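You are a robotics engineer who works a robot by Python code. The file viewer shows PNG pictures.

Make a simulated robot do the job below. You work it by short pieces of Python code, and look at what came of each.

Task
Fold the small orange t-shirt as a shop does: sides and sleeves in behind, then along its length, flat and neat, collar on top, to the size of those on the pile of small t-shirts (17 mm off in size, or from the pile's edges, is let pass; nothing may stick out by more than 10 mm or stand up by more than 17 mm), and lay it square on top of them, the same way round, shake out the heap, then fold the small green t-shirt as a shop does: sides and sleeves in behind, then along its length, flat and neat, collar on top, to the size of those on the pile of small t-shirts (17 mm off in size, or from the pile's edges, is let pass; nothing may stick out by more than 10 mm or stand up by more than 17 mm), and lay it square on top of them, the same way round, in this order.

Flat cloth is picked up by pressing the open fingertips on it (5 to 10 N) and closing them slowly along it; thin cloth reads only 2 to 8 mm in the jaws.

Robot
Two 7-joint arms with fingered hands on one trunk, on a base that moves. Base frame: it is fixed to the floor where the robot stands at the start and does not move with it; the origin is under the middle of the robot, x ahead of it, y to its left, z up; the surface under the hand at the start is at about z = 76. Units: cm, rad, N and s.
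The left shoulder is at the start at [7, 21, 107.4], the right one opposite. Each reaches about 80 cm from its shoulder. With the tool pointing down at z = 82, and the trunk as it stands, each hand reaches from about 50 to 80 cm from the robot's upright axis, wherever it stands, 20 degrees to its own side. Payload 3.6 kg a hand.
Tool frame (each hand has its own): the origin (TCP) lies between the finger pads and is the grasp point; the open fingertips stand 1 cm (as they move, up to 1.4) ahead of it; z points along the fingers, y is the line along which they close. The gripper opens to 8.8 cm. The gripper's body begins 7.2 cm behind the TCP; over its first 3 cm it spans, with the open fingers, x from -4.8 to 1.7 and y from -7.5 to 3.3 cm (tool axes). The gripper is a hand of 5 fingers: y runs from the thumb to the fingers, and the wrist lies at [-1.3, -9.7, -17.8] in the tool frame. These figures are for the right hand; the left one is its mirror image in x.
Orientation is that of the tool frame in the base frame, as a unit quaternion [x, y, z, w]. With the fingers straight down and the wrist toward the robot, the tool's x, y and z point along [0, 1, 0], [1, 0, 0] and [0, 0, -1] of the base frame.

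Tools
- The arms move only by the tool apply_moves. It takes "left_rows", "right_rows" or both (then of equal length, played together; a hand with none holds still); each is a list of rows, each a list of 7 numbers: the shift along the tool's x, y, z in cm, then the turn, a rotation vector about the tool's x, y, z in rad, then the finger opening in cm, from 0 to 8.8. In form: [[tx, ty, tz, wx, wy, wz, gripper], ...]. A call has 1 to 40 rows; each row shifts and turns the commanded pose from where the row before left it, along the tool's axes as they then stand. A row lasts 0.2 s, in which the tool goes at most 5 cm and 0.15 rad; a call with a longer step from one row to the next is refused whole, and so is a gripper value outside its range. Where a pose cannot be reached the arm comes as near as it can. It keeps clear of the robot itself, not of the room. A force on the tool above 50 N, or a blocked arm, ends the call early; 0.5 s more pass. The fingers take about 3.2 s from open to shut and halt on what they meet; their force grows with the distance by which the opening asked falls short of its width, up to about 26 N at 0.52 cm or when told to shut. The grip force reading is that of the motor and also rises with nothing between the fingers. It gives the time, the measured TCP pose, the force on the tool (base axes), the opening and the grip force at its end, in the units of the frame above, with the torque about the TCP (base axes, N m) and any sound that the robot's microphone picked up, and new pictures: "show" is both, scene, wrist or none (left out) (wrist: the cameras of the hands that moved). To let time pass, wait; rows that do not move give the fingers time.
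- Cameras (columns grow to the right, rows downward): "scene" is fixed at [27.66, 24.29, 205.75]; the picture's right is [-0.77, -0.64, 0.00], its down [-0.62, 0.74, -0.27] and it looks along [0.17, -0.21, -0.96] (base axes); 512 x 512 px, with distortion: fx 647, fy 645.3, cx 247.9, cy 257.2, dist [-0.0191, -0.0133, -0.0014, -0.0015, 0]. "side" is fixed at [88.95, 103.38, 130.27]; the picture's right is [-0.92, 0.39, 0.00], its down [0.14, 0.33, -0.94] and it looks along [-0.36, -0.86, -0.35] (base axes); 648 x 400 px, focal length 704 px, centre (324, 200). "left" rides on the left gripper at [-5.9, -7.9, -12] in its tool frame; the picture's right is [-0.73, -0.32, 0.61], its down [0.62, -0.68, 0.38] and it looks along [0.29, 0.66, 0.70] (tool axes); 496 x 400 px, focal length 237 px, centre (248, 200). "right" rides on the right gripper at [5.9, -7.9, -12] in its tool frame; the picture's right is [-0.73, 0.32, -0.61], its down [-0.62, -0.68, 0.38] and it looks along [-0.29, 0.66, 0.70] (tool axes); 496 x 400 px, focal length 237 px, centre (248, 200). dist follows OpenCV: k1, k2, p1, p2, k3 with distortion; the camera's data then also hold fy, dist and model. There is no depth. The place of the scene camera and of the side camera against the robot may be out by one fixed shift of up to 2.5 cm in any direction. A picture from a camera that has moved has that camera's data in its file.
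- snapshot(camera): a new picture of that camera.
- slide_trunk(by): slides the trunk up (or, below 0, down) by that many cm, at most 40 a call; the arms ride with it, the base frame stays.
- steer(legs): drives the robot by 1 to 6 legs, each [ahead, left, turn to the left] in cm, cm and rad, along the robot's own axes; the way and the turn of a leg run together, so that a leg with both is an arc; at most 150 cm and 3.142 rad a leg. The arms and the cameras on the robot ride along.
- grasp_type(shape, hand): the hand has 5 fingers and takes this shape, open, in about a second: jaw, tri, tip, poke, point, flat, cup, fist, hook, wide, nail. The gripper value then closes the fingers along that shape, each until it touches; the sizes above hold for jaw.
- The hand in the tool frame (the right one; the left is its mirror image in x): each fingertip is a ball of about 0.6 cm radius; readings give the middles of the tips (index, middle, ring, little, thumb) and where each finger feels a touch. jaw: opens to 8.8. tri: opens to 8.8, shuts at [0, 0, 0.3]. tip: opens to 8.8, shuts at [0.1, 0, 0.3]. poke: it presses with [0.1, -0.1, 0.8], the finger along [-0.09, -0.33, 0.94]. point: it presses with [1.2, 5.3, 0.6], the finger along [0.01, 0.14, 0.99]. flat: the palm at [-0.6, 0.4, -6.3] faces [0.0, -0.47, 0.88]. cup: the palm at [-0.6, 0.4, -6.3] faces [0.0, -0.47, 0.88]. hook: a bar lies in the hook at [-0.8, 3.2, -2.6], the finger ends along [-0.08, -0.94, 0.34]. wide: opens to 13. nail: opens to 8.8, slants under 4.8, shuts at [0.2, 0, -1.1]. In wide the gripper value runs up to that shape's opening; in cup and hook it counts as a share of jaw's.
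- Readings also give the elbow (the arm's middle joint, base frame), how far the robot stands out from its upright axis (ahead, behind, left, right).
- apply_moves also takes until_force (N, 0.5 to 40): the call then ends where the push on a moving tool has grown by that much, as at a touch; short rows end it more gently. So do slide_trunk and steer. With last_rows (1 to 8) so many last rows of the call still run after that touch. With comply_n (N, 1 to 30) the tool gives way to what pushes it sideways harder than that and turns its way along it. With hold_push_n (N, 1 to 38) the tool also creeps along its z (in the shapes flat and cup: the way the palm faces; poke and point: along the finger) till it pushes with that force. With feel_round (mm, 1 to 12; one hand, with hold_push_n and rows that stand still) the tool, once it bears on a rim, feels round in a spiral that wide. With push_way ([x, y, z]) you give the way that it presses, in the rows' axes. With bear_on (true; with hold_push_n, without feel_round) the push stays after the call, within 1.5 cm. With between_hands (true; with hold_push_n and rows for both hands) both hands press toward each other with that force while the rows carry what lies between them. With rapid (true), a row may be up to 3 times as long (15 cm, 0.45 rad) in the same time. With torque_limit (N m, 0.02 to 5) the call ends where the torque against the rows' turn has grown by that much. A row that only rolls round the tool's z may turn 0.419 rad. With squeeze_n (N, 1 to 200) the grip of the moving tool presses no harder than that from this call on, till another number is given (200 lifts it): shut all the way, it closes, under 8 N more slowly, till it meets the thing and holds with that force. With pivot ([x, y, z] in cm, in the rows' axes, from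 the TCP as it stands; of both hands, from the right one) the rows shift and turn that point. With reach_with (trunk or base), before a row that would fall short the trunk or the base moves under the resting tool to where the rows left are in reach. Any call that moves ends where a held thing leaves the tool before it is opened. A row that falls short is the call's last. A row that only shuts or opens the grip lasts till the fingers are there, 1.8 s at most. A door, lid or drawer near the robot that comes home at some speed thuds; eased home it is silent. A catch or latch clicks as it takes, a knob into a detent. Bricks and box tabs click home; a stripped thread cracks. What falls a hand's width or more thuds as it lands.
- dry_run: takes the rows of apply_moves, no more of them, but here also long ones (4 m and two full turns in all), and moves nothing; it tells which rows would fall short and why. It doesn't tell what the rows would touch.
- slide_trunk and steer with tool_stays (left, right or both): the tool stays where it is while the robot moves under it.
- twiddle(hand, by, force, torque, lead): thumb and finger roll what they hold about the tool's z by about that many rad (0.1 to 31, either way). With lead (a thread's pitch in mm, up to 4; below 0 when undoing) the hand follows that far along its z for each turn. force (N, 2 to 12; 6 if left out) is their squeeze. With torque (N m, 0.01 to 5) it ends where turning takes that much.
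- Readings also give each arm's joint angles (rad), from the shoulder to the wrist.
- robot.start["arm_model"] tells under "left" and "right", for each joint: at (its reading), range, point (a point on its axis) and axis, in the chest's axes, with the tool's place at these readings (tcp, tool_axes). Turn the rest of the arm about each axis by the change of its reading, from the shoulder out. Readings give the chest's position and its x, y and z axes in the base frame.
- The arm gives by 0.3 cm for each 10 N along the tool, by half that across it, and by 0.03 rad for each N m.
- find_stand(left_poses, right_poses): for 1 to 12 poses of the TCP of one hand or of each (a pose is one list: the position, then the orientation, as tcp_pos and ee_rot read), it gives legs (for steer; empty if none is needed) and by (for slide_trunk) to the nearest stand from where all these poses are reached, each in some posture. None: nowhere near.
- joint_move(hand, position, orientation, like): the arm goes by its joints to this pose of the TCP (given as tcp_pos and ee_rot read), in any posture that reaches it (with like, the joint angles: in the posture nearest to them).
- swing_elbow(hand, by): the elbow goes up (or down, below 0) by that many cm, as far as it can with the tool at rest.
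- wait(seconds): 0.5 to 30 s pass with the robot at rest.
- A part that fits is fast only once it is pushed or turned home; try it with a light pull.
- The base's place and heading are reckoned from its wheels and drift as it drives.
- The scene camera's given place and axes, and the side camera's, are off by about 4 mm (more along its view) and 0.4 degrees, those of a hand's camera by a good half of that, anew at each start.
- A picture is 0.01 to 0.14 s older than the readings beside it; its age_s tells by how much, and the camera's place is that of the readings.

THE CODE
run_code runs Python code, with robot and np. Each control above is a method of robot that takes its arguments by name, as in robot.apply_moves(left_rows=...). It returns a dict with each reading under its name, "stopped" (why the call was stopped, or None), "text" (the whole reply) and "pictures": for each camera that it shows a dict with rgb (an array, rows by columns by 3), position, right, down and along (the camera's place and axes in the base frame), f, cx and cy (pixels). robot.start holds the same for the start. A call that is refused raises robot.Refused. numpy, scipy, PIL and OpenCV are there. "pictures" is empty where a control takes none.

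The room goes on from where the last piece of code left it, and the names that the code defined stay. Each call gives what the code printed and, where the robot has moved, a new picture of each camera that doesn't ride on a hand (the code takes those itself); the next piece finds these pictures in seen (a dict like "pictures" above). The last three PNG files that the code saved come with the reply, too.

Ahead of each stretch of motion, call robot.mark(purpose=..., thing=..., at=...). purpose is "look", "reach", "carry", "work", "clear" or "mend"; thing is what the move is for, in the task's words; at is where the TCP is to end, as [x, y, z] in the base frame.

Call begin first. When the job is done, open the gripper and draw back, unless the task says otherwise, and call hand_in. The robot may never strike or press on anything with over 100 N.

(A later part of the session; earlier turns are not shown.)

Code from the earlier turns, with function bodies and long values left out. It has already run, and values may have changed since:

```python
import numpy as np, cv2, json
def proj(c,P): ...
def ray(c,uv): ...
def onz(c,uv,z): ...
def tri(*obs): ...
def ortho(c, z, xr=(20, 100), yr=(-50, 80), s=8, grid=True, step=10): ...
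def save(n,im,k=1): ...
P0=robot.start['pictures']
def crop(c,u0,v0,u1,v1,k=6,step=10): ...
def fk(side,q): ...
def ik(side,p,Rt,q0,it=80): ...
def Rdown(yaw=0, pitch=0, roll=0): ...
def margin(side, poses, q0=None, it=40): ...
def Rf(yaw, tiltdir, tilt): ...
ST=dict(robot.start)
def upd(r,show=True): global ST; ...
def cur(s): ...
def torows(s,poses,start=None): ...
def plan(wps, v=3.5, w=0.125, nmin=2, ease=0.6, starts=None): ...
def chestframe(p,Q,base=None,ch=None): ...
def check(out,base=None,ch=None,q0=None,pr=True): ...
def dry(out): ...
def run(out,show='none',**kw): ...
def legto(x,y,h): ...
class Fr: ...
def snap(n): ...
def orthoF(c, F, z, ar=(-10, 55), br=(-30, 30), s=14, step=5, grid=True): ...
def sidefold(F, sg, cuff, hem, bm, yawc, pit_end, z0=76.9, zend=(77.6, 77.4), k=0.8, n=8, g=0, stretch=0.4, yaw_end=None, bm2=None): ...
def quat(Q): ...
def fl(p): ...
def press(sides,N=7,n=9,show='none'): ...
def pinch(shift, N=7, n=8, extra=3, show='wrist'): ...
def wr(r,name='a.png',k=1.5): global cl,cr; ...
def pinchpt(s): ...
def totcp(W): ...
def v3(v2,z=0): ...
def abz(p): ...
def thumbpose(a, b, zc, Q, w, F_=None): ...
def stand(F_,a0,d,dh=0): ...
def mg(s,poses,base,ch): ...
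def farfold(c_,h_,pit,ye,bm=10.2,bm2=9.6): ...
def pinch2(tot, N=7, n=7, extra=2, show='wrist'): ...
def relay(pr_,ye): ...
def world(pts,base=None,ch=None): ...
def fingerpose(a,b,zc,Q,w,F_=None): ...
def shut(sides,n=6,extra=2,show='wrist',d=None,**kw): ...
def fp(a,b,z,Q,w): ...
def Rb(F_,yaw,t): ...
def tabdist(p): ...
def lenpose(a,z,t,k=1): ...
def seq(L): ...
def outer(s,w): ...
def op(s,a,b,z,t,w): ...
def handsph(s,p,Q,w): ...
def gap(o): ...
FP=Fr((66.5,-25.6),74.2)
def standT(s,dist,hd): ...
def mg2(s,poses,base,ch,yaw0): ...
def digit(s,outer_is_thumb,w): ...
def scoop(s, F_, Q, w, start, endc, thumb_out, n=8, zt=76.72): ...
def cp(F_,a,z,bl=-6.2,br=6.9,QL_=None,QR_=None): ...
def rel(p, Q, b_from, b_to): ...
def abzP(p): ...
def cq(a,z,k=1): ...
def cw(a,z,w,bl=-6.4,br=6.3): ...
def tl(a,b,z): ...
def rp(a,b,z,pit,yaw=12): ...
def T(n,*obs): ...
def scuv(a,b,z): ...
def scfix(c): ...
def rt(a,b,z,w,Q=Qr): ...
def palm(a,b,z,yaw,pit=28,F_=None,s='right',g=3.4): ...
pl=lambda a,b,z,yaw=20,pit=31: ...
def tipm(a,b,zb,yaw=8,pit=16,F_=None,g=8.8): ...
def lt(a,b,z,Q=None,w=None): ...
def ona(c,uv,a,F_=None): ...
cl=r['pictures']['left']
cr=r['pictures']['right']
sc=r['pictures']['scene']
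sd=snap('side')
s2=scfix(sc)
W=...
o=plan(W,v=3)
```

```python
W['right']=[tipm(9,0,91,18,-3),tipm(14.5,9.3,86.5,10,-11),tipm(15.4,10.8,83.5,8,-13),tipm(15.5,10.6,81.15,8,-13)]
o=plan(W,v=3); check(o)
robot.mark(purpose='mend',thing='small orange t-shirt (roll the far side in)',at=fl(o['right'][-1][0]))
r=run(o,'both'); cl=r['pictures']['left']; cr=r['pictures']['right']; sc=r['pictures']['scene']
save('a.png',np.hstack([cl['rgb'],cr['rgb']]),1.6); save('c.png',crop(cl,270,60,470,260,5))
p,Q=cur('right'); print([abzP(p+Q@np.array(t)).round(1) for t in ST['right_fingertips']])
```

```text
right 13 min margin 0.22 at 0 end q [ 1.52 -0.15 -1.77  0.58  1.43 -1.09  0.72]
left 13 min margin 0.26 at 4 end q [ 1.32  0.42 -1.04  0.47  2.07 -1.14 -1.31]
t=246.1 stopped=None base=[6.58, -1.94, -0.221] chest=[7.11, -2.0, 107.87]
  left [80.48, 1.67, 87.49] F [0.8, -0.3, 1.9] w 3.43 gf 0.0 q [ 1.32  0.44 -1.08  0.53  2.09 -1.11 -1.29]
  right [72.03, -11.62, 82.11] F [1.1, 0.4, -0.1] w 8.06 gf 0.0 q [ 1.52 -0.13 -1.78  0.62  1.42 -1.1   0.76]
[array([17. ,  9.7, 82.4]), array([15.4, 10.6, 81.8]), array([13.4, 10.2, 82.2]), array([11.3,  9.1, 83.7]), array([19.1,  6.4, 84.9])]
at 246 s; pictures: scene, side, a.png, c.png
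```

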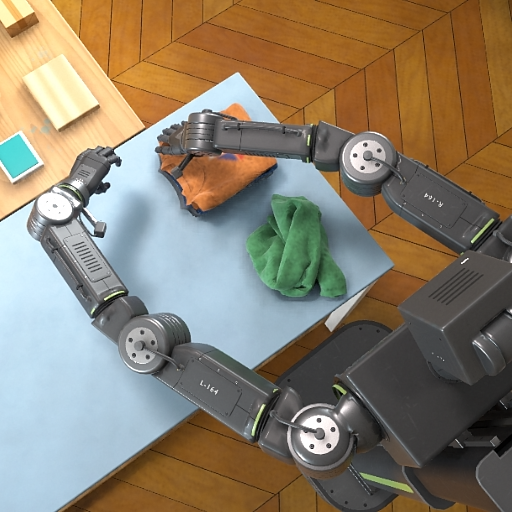

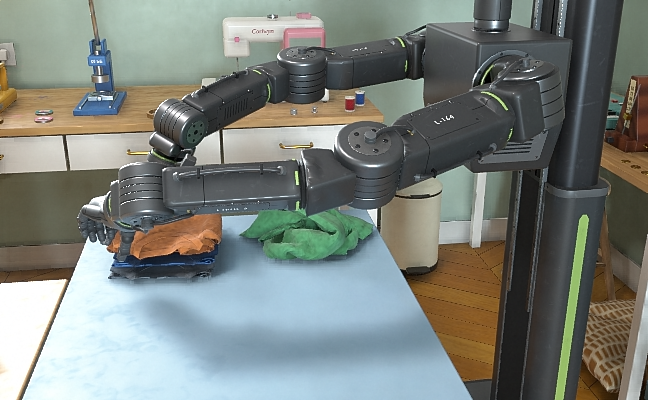

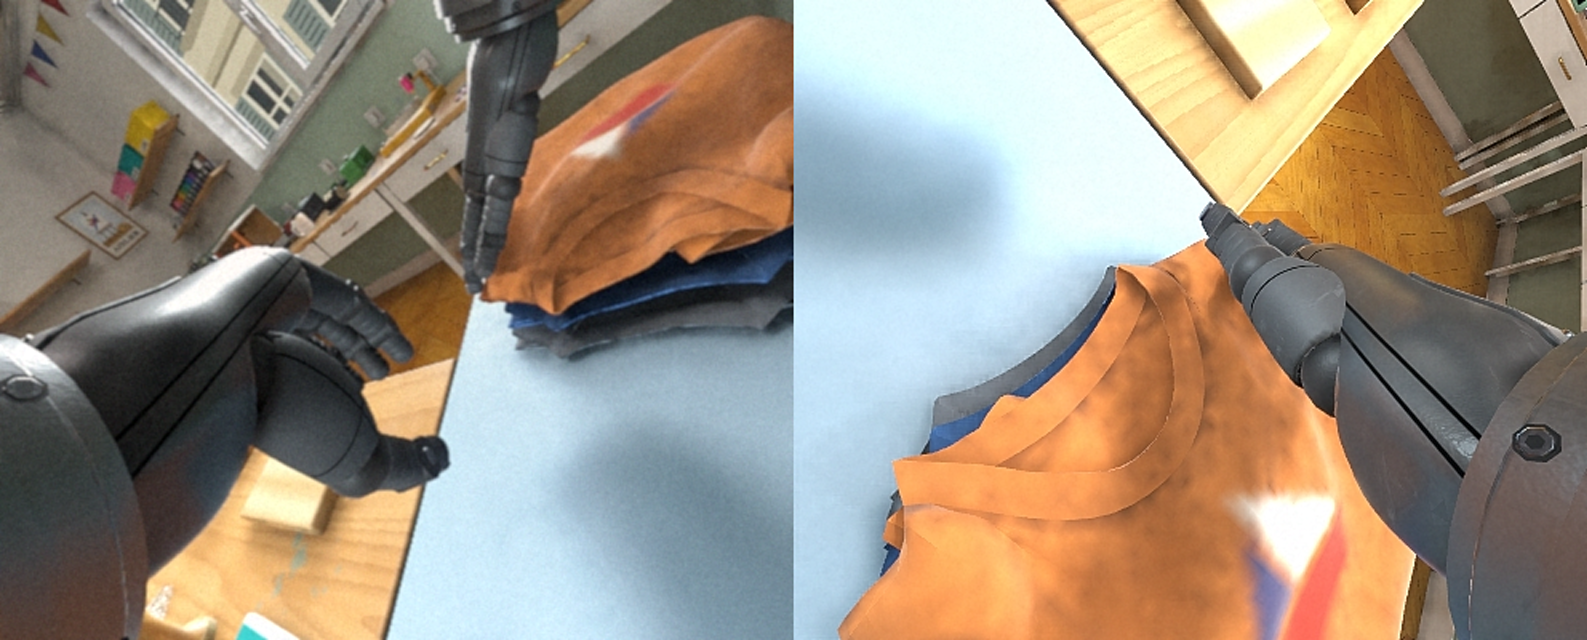

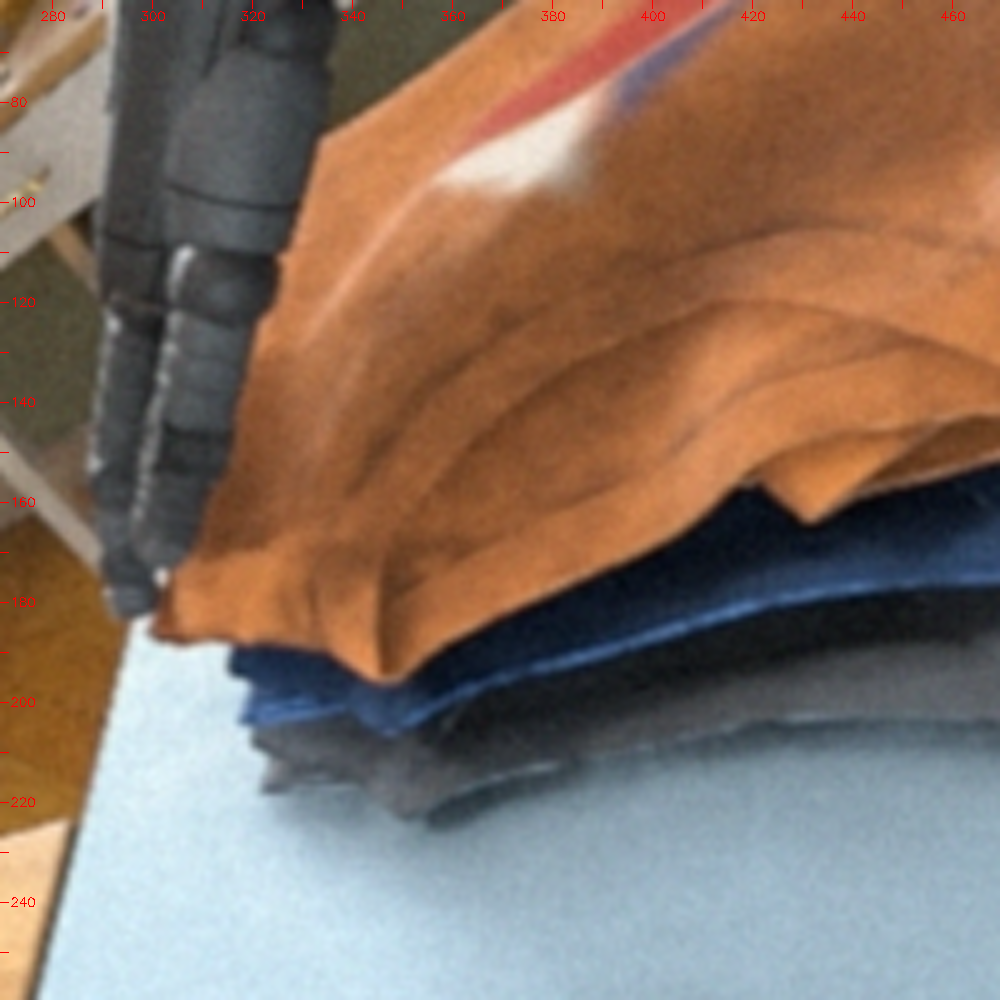

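```python
print(ona(cl,(300,186),17.7).round(2), ona(cl,(304,178),18).round(2))
W={'right':[tipm(15.5,9.9,80.85,8,-13),tipm(15.5,8.9,80.75,8,-13),tipm(15.5,7.2,80.75,8,-13)]}
o=plan(W,v=.6,ease=.3)
r=run(o,'both'); cl=snap('left'); cr=r['pictures']['right']; sc=r['pictures']['scene']
save('a.png',np.hstack([cl['rgb'],cr['rgb']]),1.6); save('c.png',crop(cl,270,60,470,260,5)); save('b.png',crop(snap('side'),90,185,250,290,7))
```

```text
[17.7   9.93 81.43] [18.    8.53 82.48]
t=248.2 stopped=None base=[6.58, -1.94, -0.221] chest=[7.1, -2.01, 107.61]
  left [80.46, 1.67, 87.49] F [1.2, -0.4, 1.8] w 3.43 gf 0.0 q [ 1.33  0.45 -1.08  0.53  2.09 -1.12 -1.28]
  right [68.76, -10.49, 81.84] F [1.3, -0.1, 1.1] w 8.06 gf 0.0 q [ 1.52  0.01 -1.71  0.97  1.26 -1.16  0.97]
at 248 s; pictures: scene, side, a.png, c.png, b.png
```

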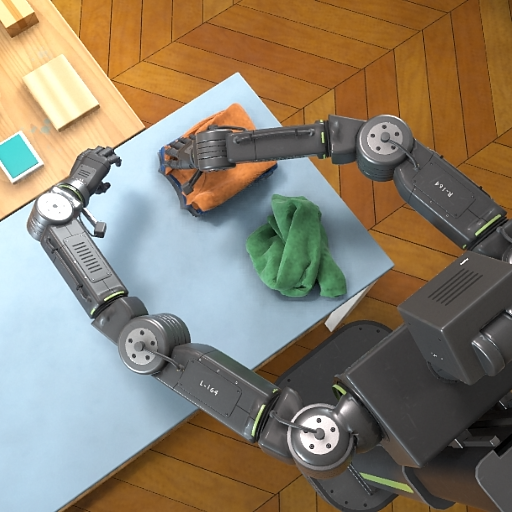

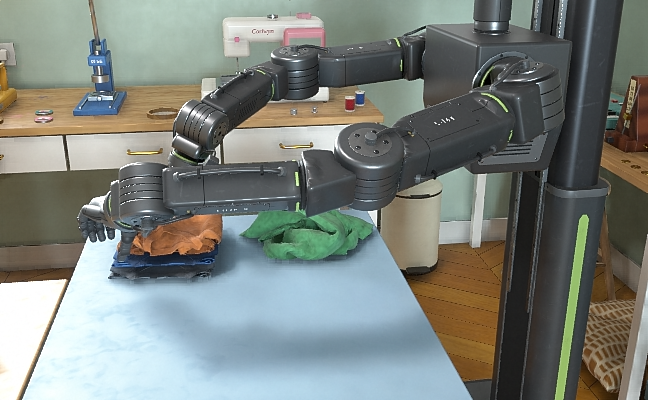

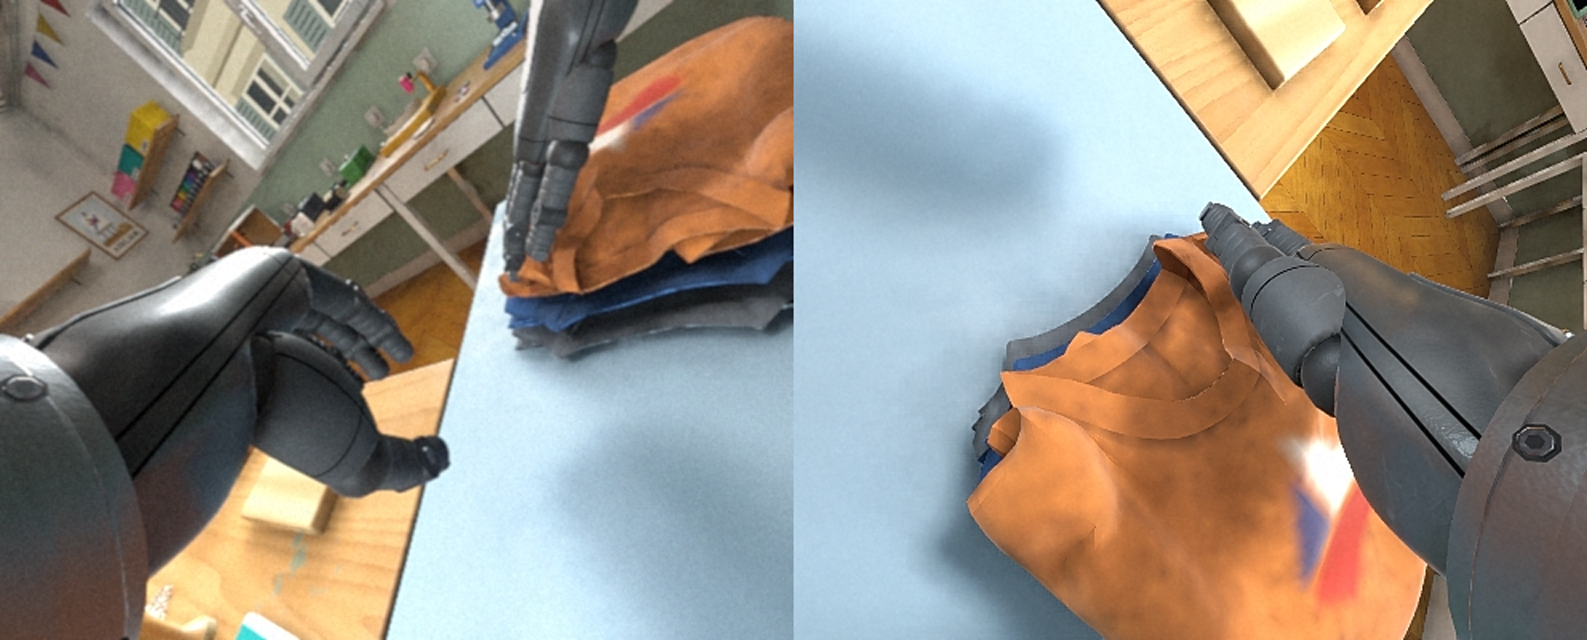

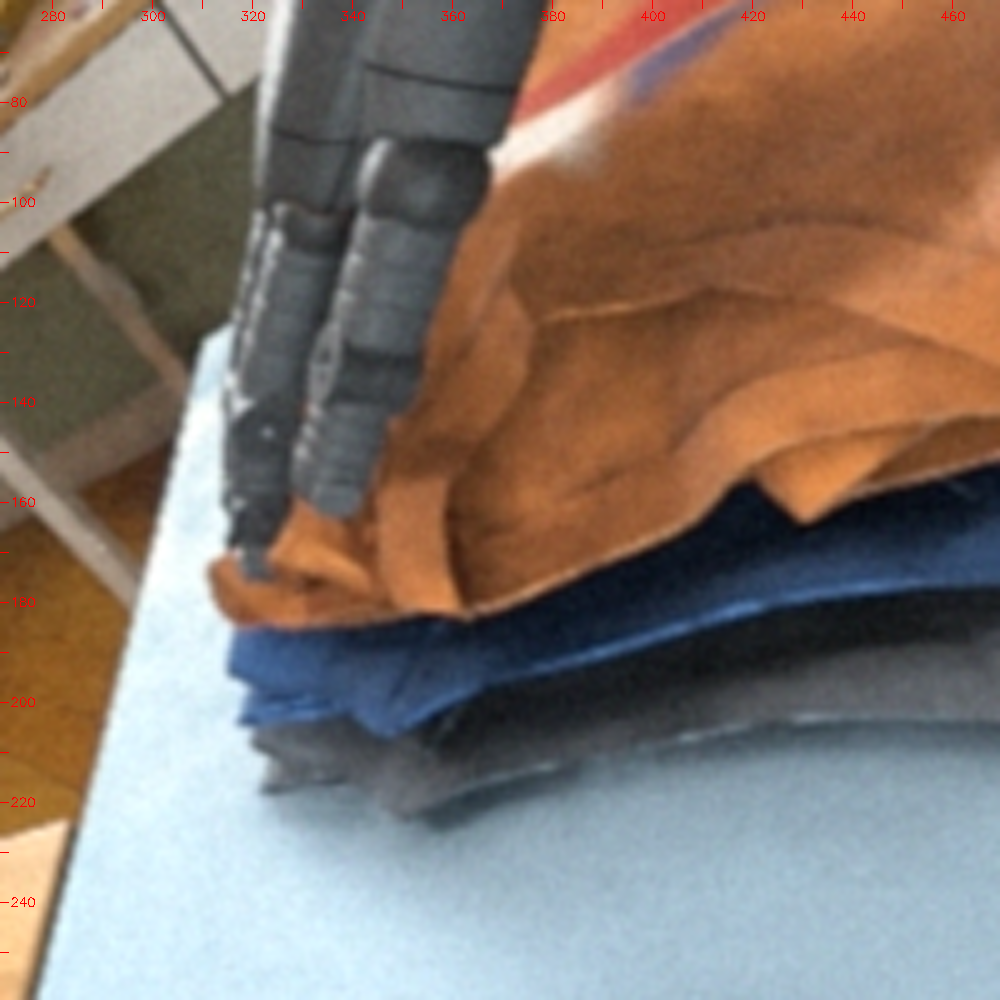

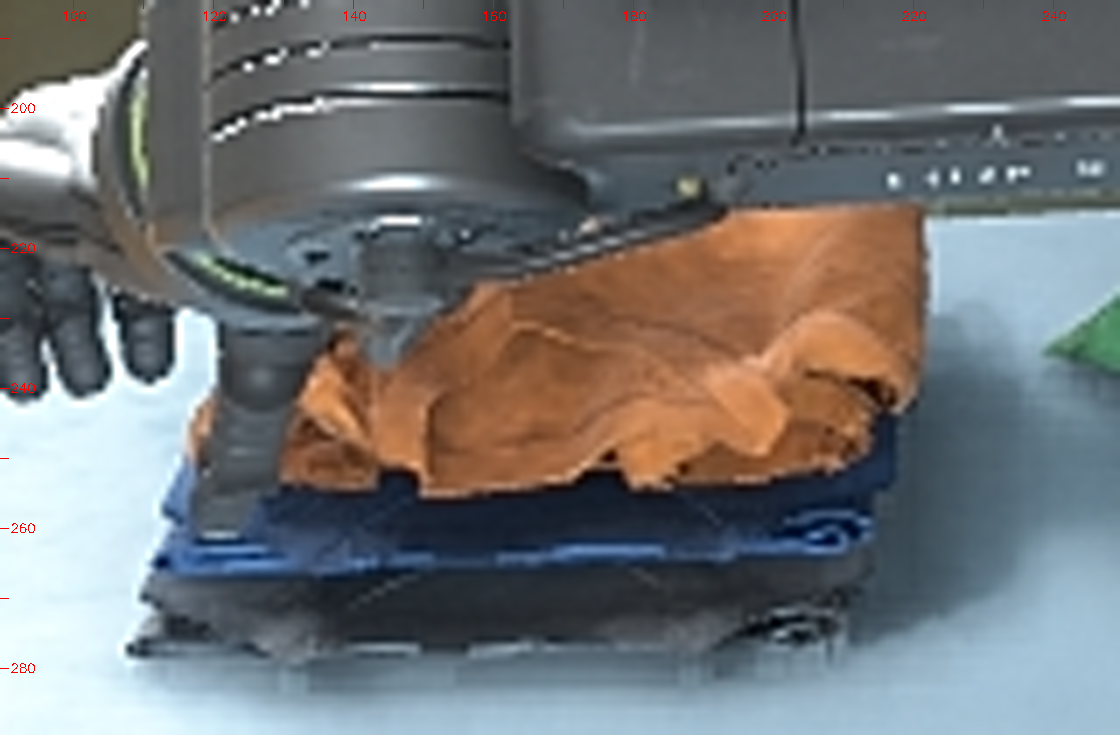

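```python
print(ona(cl,(312,175),17.5).round(2))
W={'right':[tipm(15.5,7.3,83,8,-13),tipm(15.5,6.3,85.2,8,-6),tipm(15.3,3.5,85.8,8,8)]}
o=plan(W,v=1.8)
r=run(o,'both'); cl=snap('left'); cr=r['pictures']['right']; sc=r['pictures']['scene']
save('a.png',np.hstack([cl['rgb'],cr['rgb']]),1.6); save('c.png',crop(cl,270,60,470,260,5)); save('b.png',orthoF(scfix(sc),FP,81.5,(-4,26),(-13,12),30,step=5))
```

```text
[17.5   7.83 82.1 ]
t=250.9 stopped=None base=[6.58, -1.94, -0.221] chest=[7.08, -2.01, 107.82]
  left [80.46, 1.67, 87.49] F [0.5, -0.5, 1.6] w 3.43 gf 0.0 q [ 1.32  0.44 -1.08  0.52  2.09 -1.12 -1.29]
  right [65.61, -9.71, 83.59] F [0.2, 0.2, 0.1] w 8.06 gf 0.0 q [ 1.59  0.18 -1.84  1.53  0.78 -1.16  1.55]
at 251 s; pictures: scene, side, a.png, c.png, b.png
```

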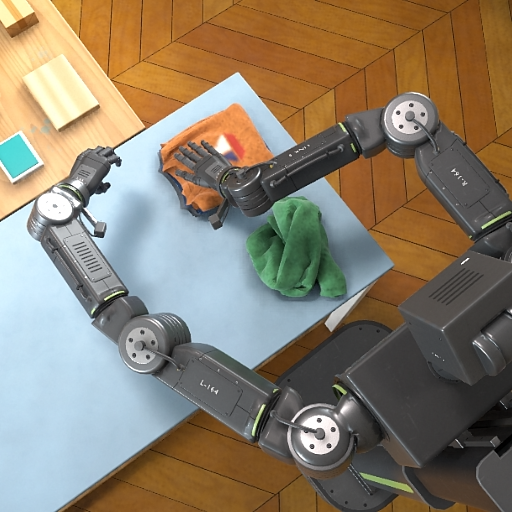

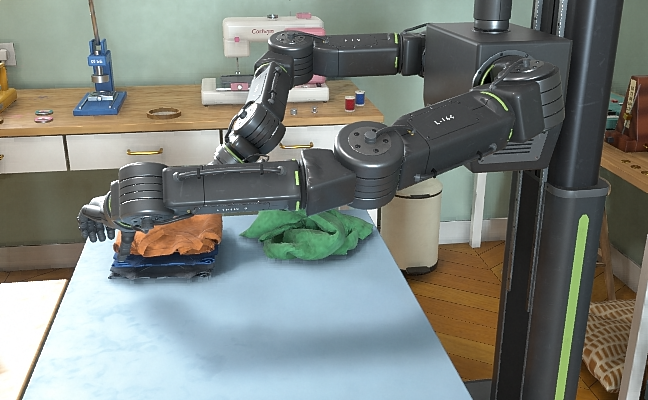

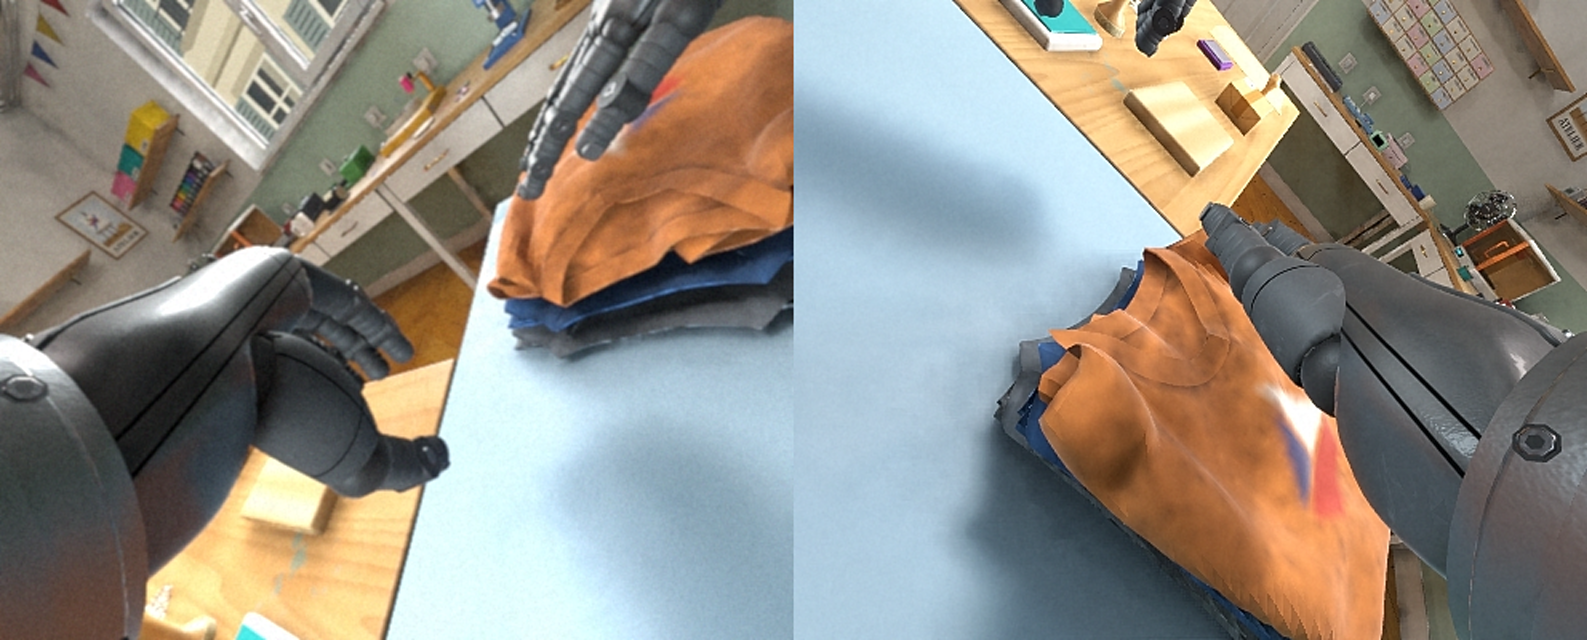

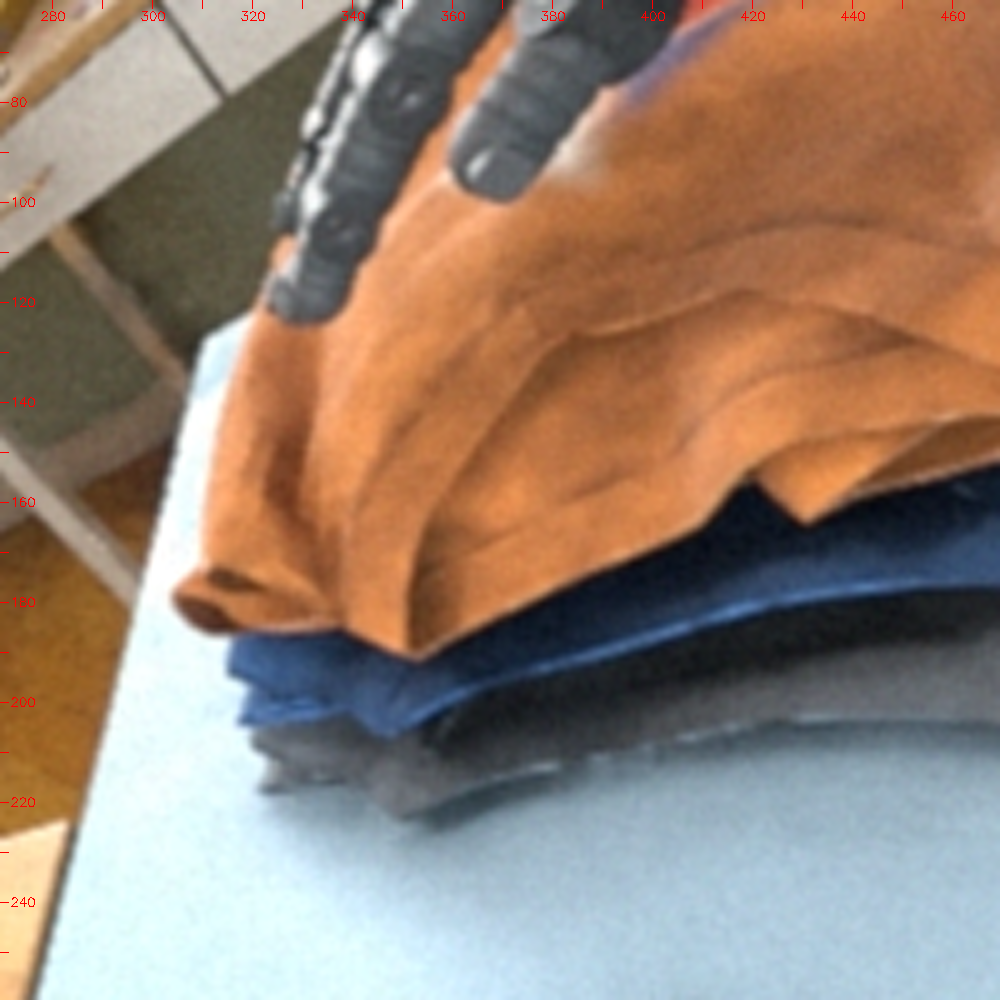

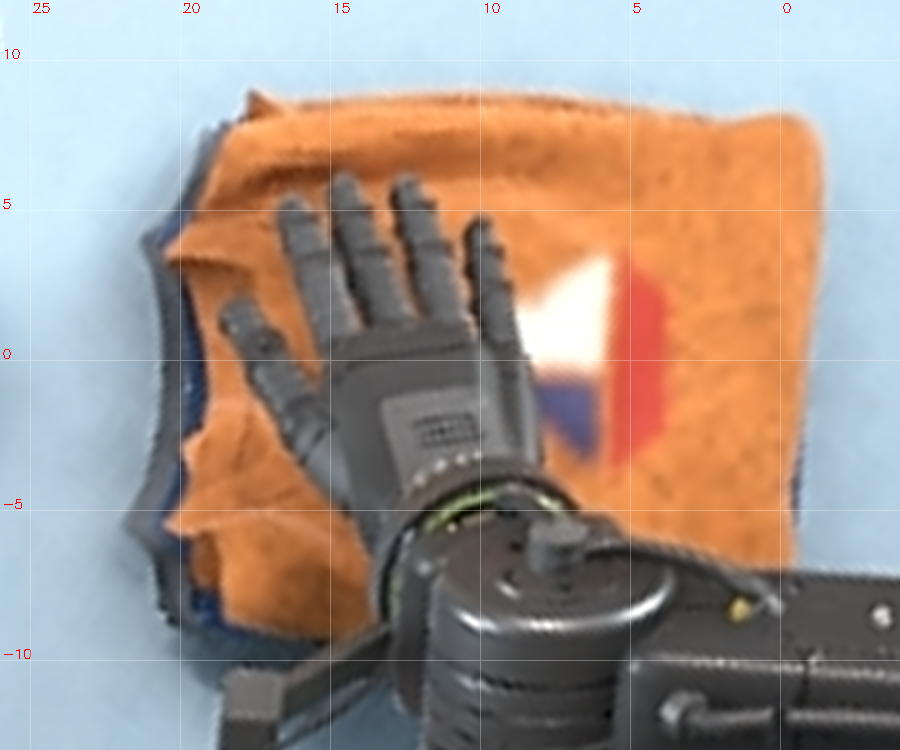

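```python
sd=snap('side'); sc=snap('scene')
save('a.png',crop(P0['scene'],235,185,355,305,9))
save('b.png',crop(P0['side'] if 'side' in P0 else sd,230,190,385,270,8))
print(P0.keys())
save('c.png',np.hstack([P0['left']['rgb'],P0['right']['rgb']]),1.6)
```

```text
dict_keys(['scene', 'right', 'left', 'side'])
at 251 s; pictures: a.png, b.png, c.png
```

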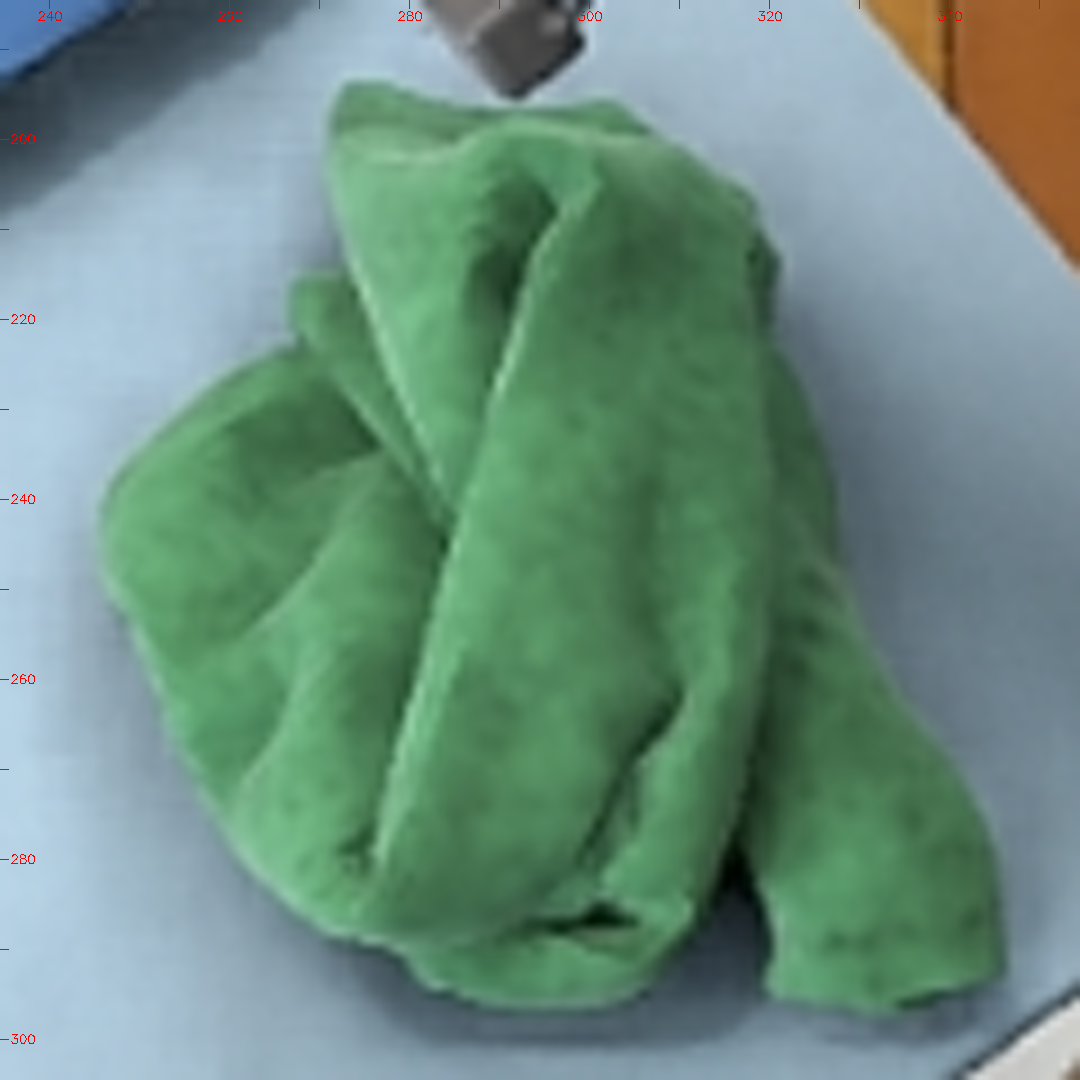

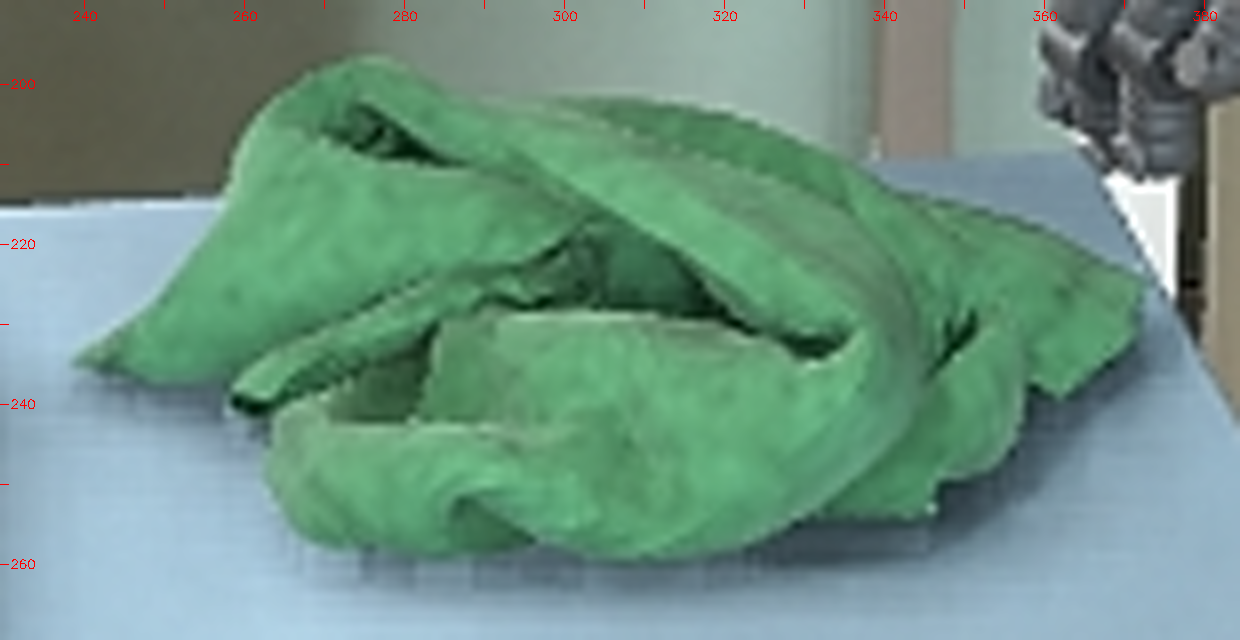

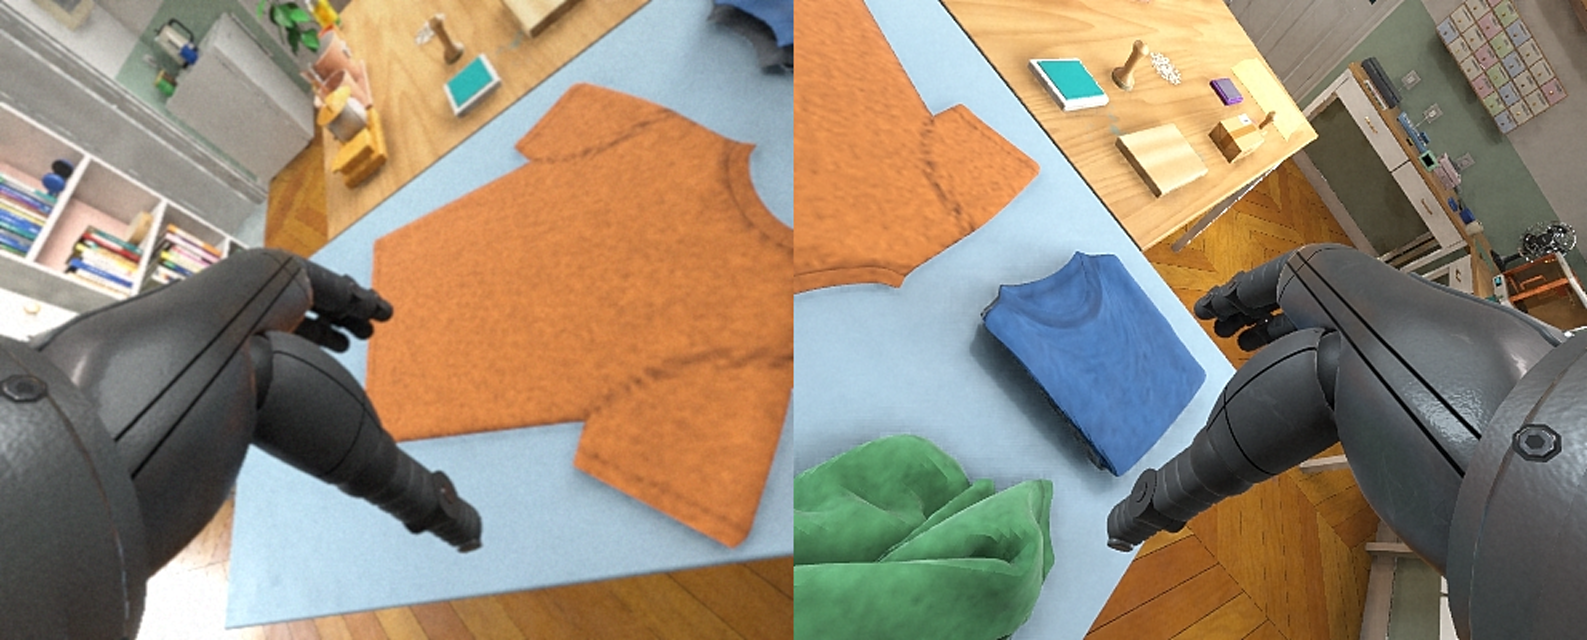

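```python
save('a.png',crop(P0['right'],0,255,190,400,6))
g=orthoF(scfix(sc),FP,78,(-6,22),(-42,-10),32,step=5); save('b.png',g)
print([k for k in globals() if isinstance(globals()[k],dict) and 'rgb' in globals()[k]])
```

```text
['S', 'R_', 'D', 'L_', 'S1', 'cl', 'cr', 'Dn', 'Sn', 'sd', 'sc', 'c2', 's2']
at 251 s; pictures: a.png, b.png
```

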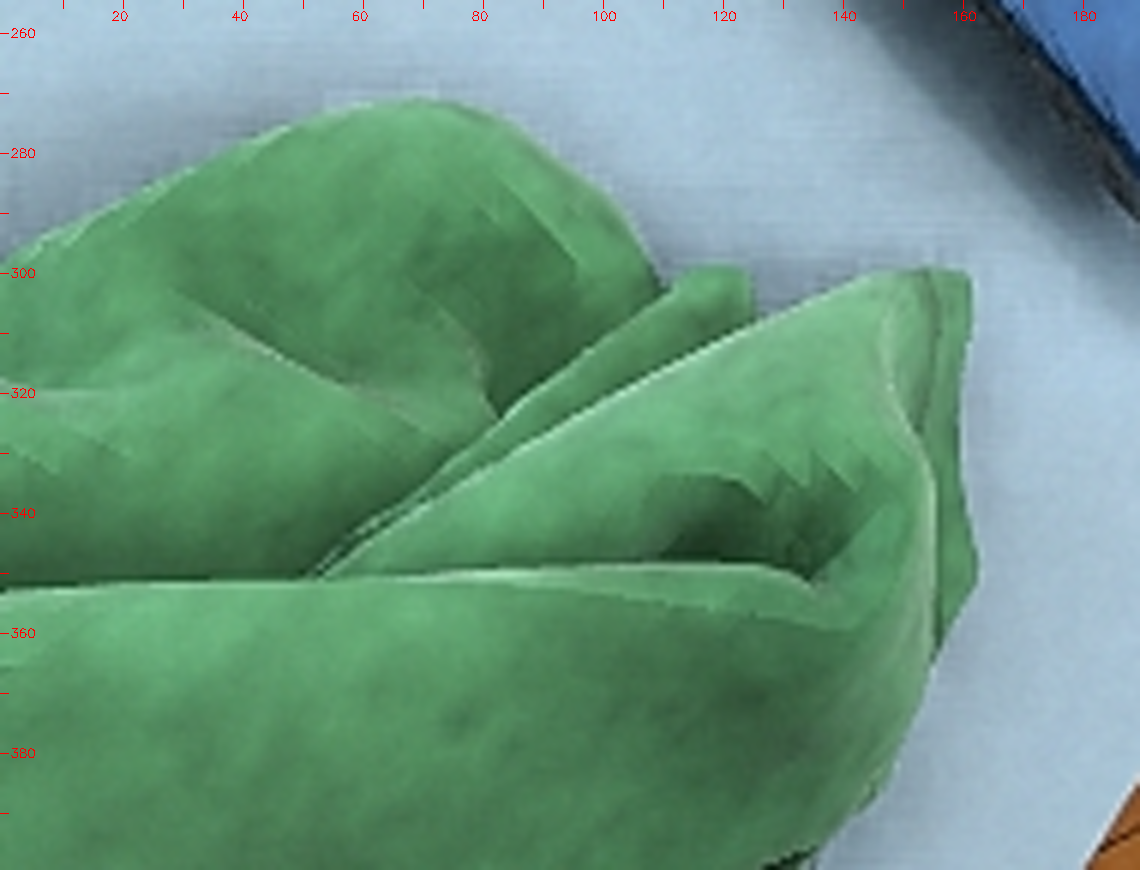

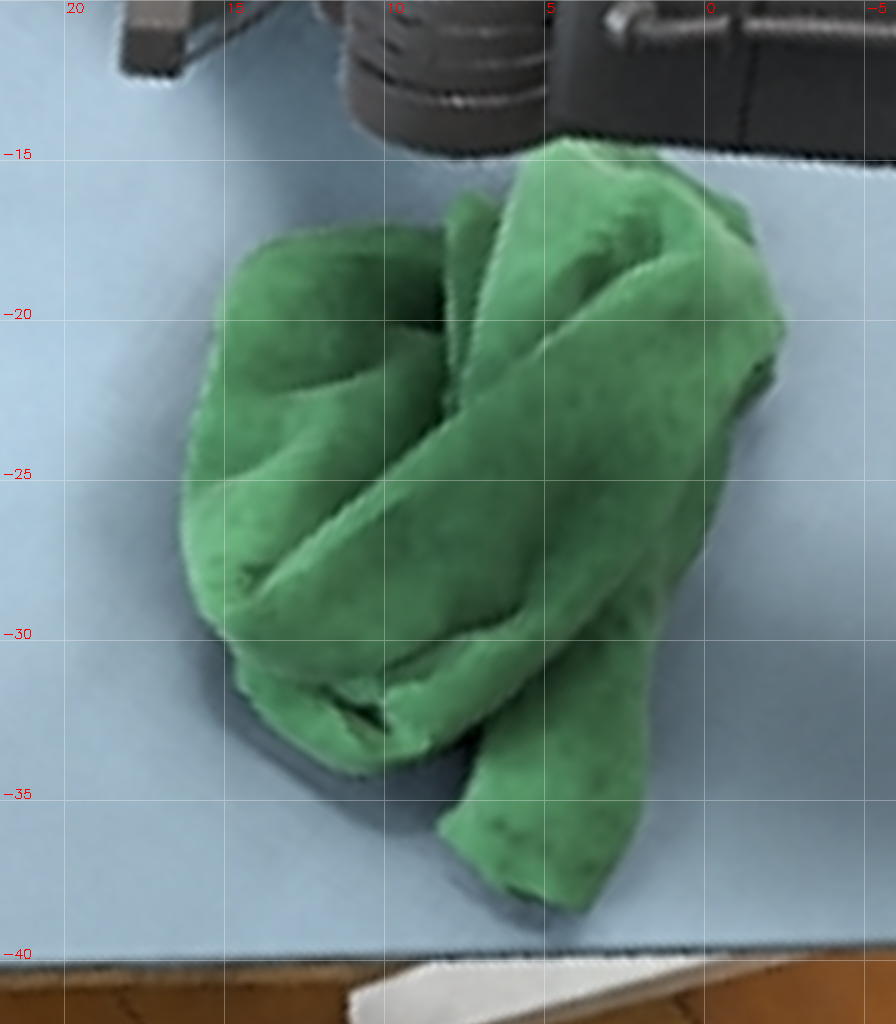

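```python
print(FP.ab(np.array([6.58,-1.94,0])), tabdist(np.array([6.58,-1.94])) if 1 else 0)
```

```text
[  6.45 -64.1 ] -24.28494
at 251 s; pictures: none, as the robot has not moved
```

```python
p,Q=cur('right')
W={'right':[(FP.P(9,-9,88),FP.R(20,6),8.8),(FP.P(0,-17,91),FP.R(50,5),8.8)]}
o=plan(W,v=4); check(o); r=dry(o)
if 'every row is in reach' in r['text']:
    robot.mark(purpose='reach',thing='heap (small green t-shirt)',at=fl(FP.P(5,-37,79)))
    r=run(o); r=upd(robot.grasp_type(shape='jaw',hand='right'))
    cr=snap('right'); cl=snap('left'); sc=snap('scene'); SO=sc; sd=snap('side')
    save('a.png',cr['rgb'],2.4); save('b.png',orthoF(scfix(sc),FP,81.5,(-4,26),(-13,12),30,step=5)); save('c.png',cl['rgb'],2.4)
```

```text
right 9 min margin 0.30 at 0 end q [ 1.65  0.96 -1.67  2.18  1.24 -0.86  0.54]
every row is in reach
right fingertips at the last pose, as now bent (base frame): [[56.1, -15.8, 93.8], [57.7, -17.0, 93.0], [58.3, -18.8, 93.7], [57.9, -21.3, 94.7], [51.8, -15.8, 95.4]]
t=253.4 stopped=None base=[6.58, -1.94, -0.221] chest=[7.02, -2.09, 107.75]
  left [80.42, 1.59, 87.51] F [1.1, -0.3, 1.5] w 3.43 gf 0.2 q [ 1.33  0.44 -1.08  0.52  2.09 -1.12 -1.29]
  right [50.18, -21.12, 91.04] F [0.4, 0.4, 0.2] w 8.06 gf 0.0 q [ 1.86  0.94 -1.9   2.19  1.27 -0.74  0.59]
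t=254.3 stopped=None base=[6.58, -1.94, -0.221] chest=[7.01, -2.1, 107.75]
  left [80.41, 1.58, 87.52] F [0.9, -0.4, 1.6] w 3.43 gf 0.0 q [ 1.33  0.44 -1.08  0.52  2.09 -1.12 -1.29]
  right [50.16, -21.13, 91.04] F [0.8, 0.9, 0.2] w 8.4 gf 0.1 q [ 1.86  0.94 -1.9   2.19  1.27 -0.74  0.59]
at 254 s; pictures: scene, side, a.png, b.png, c.png
```

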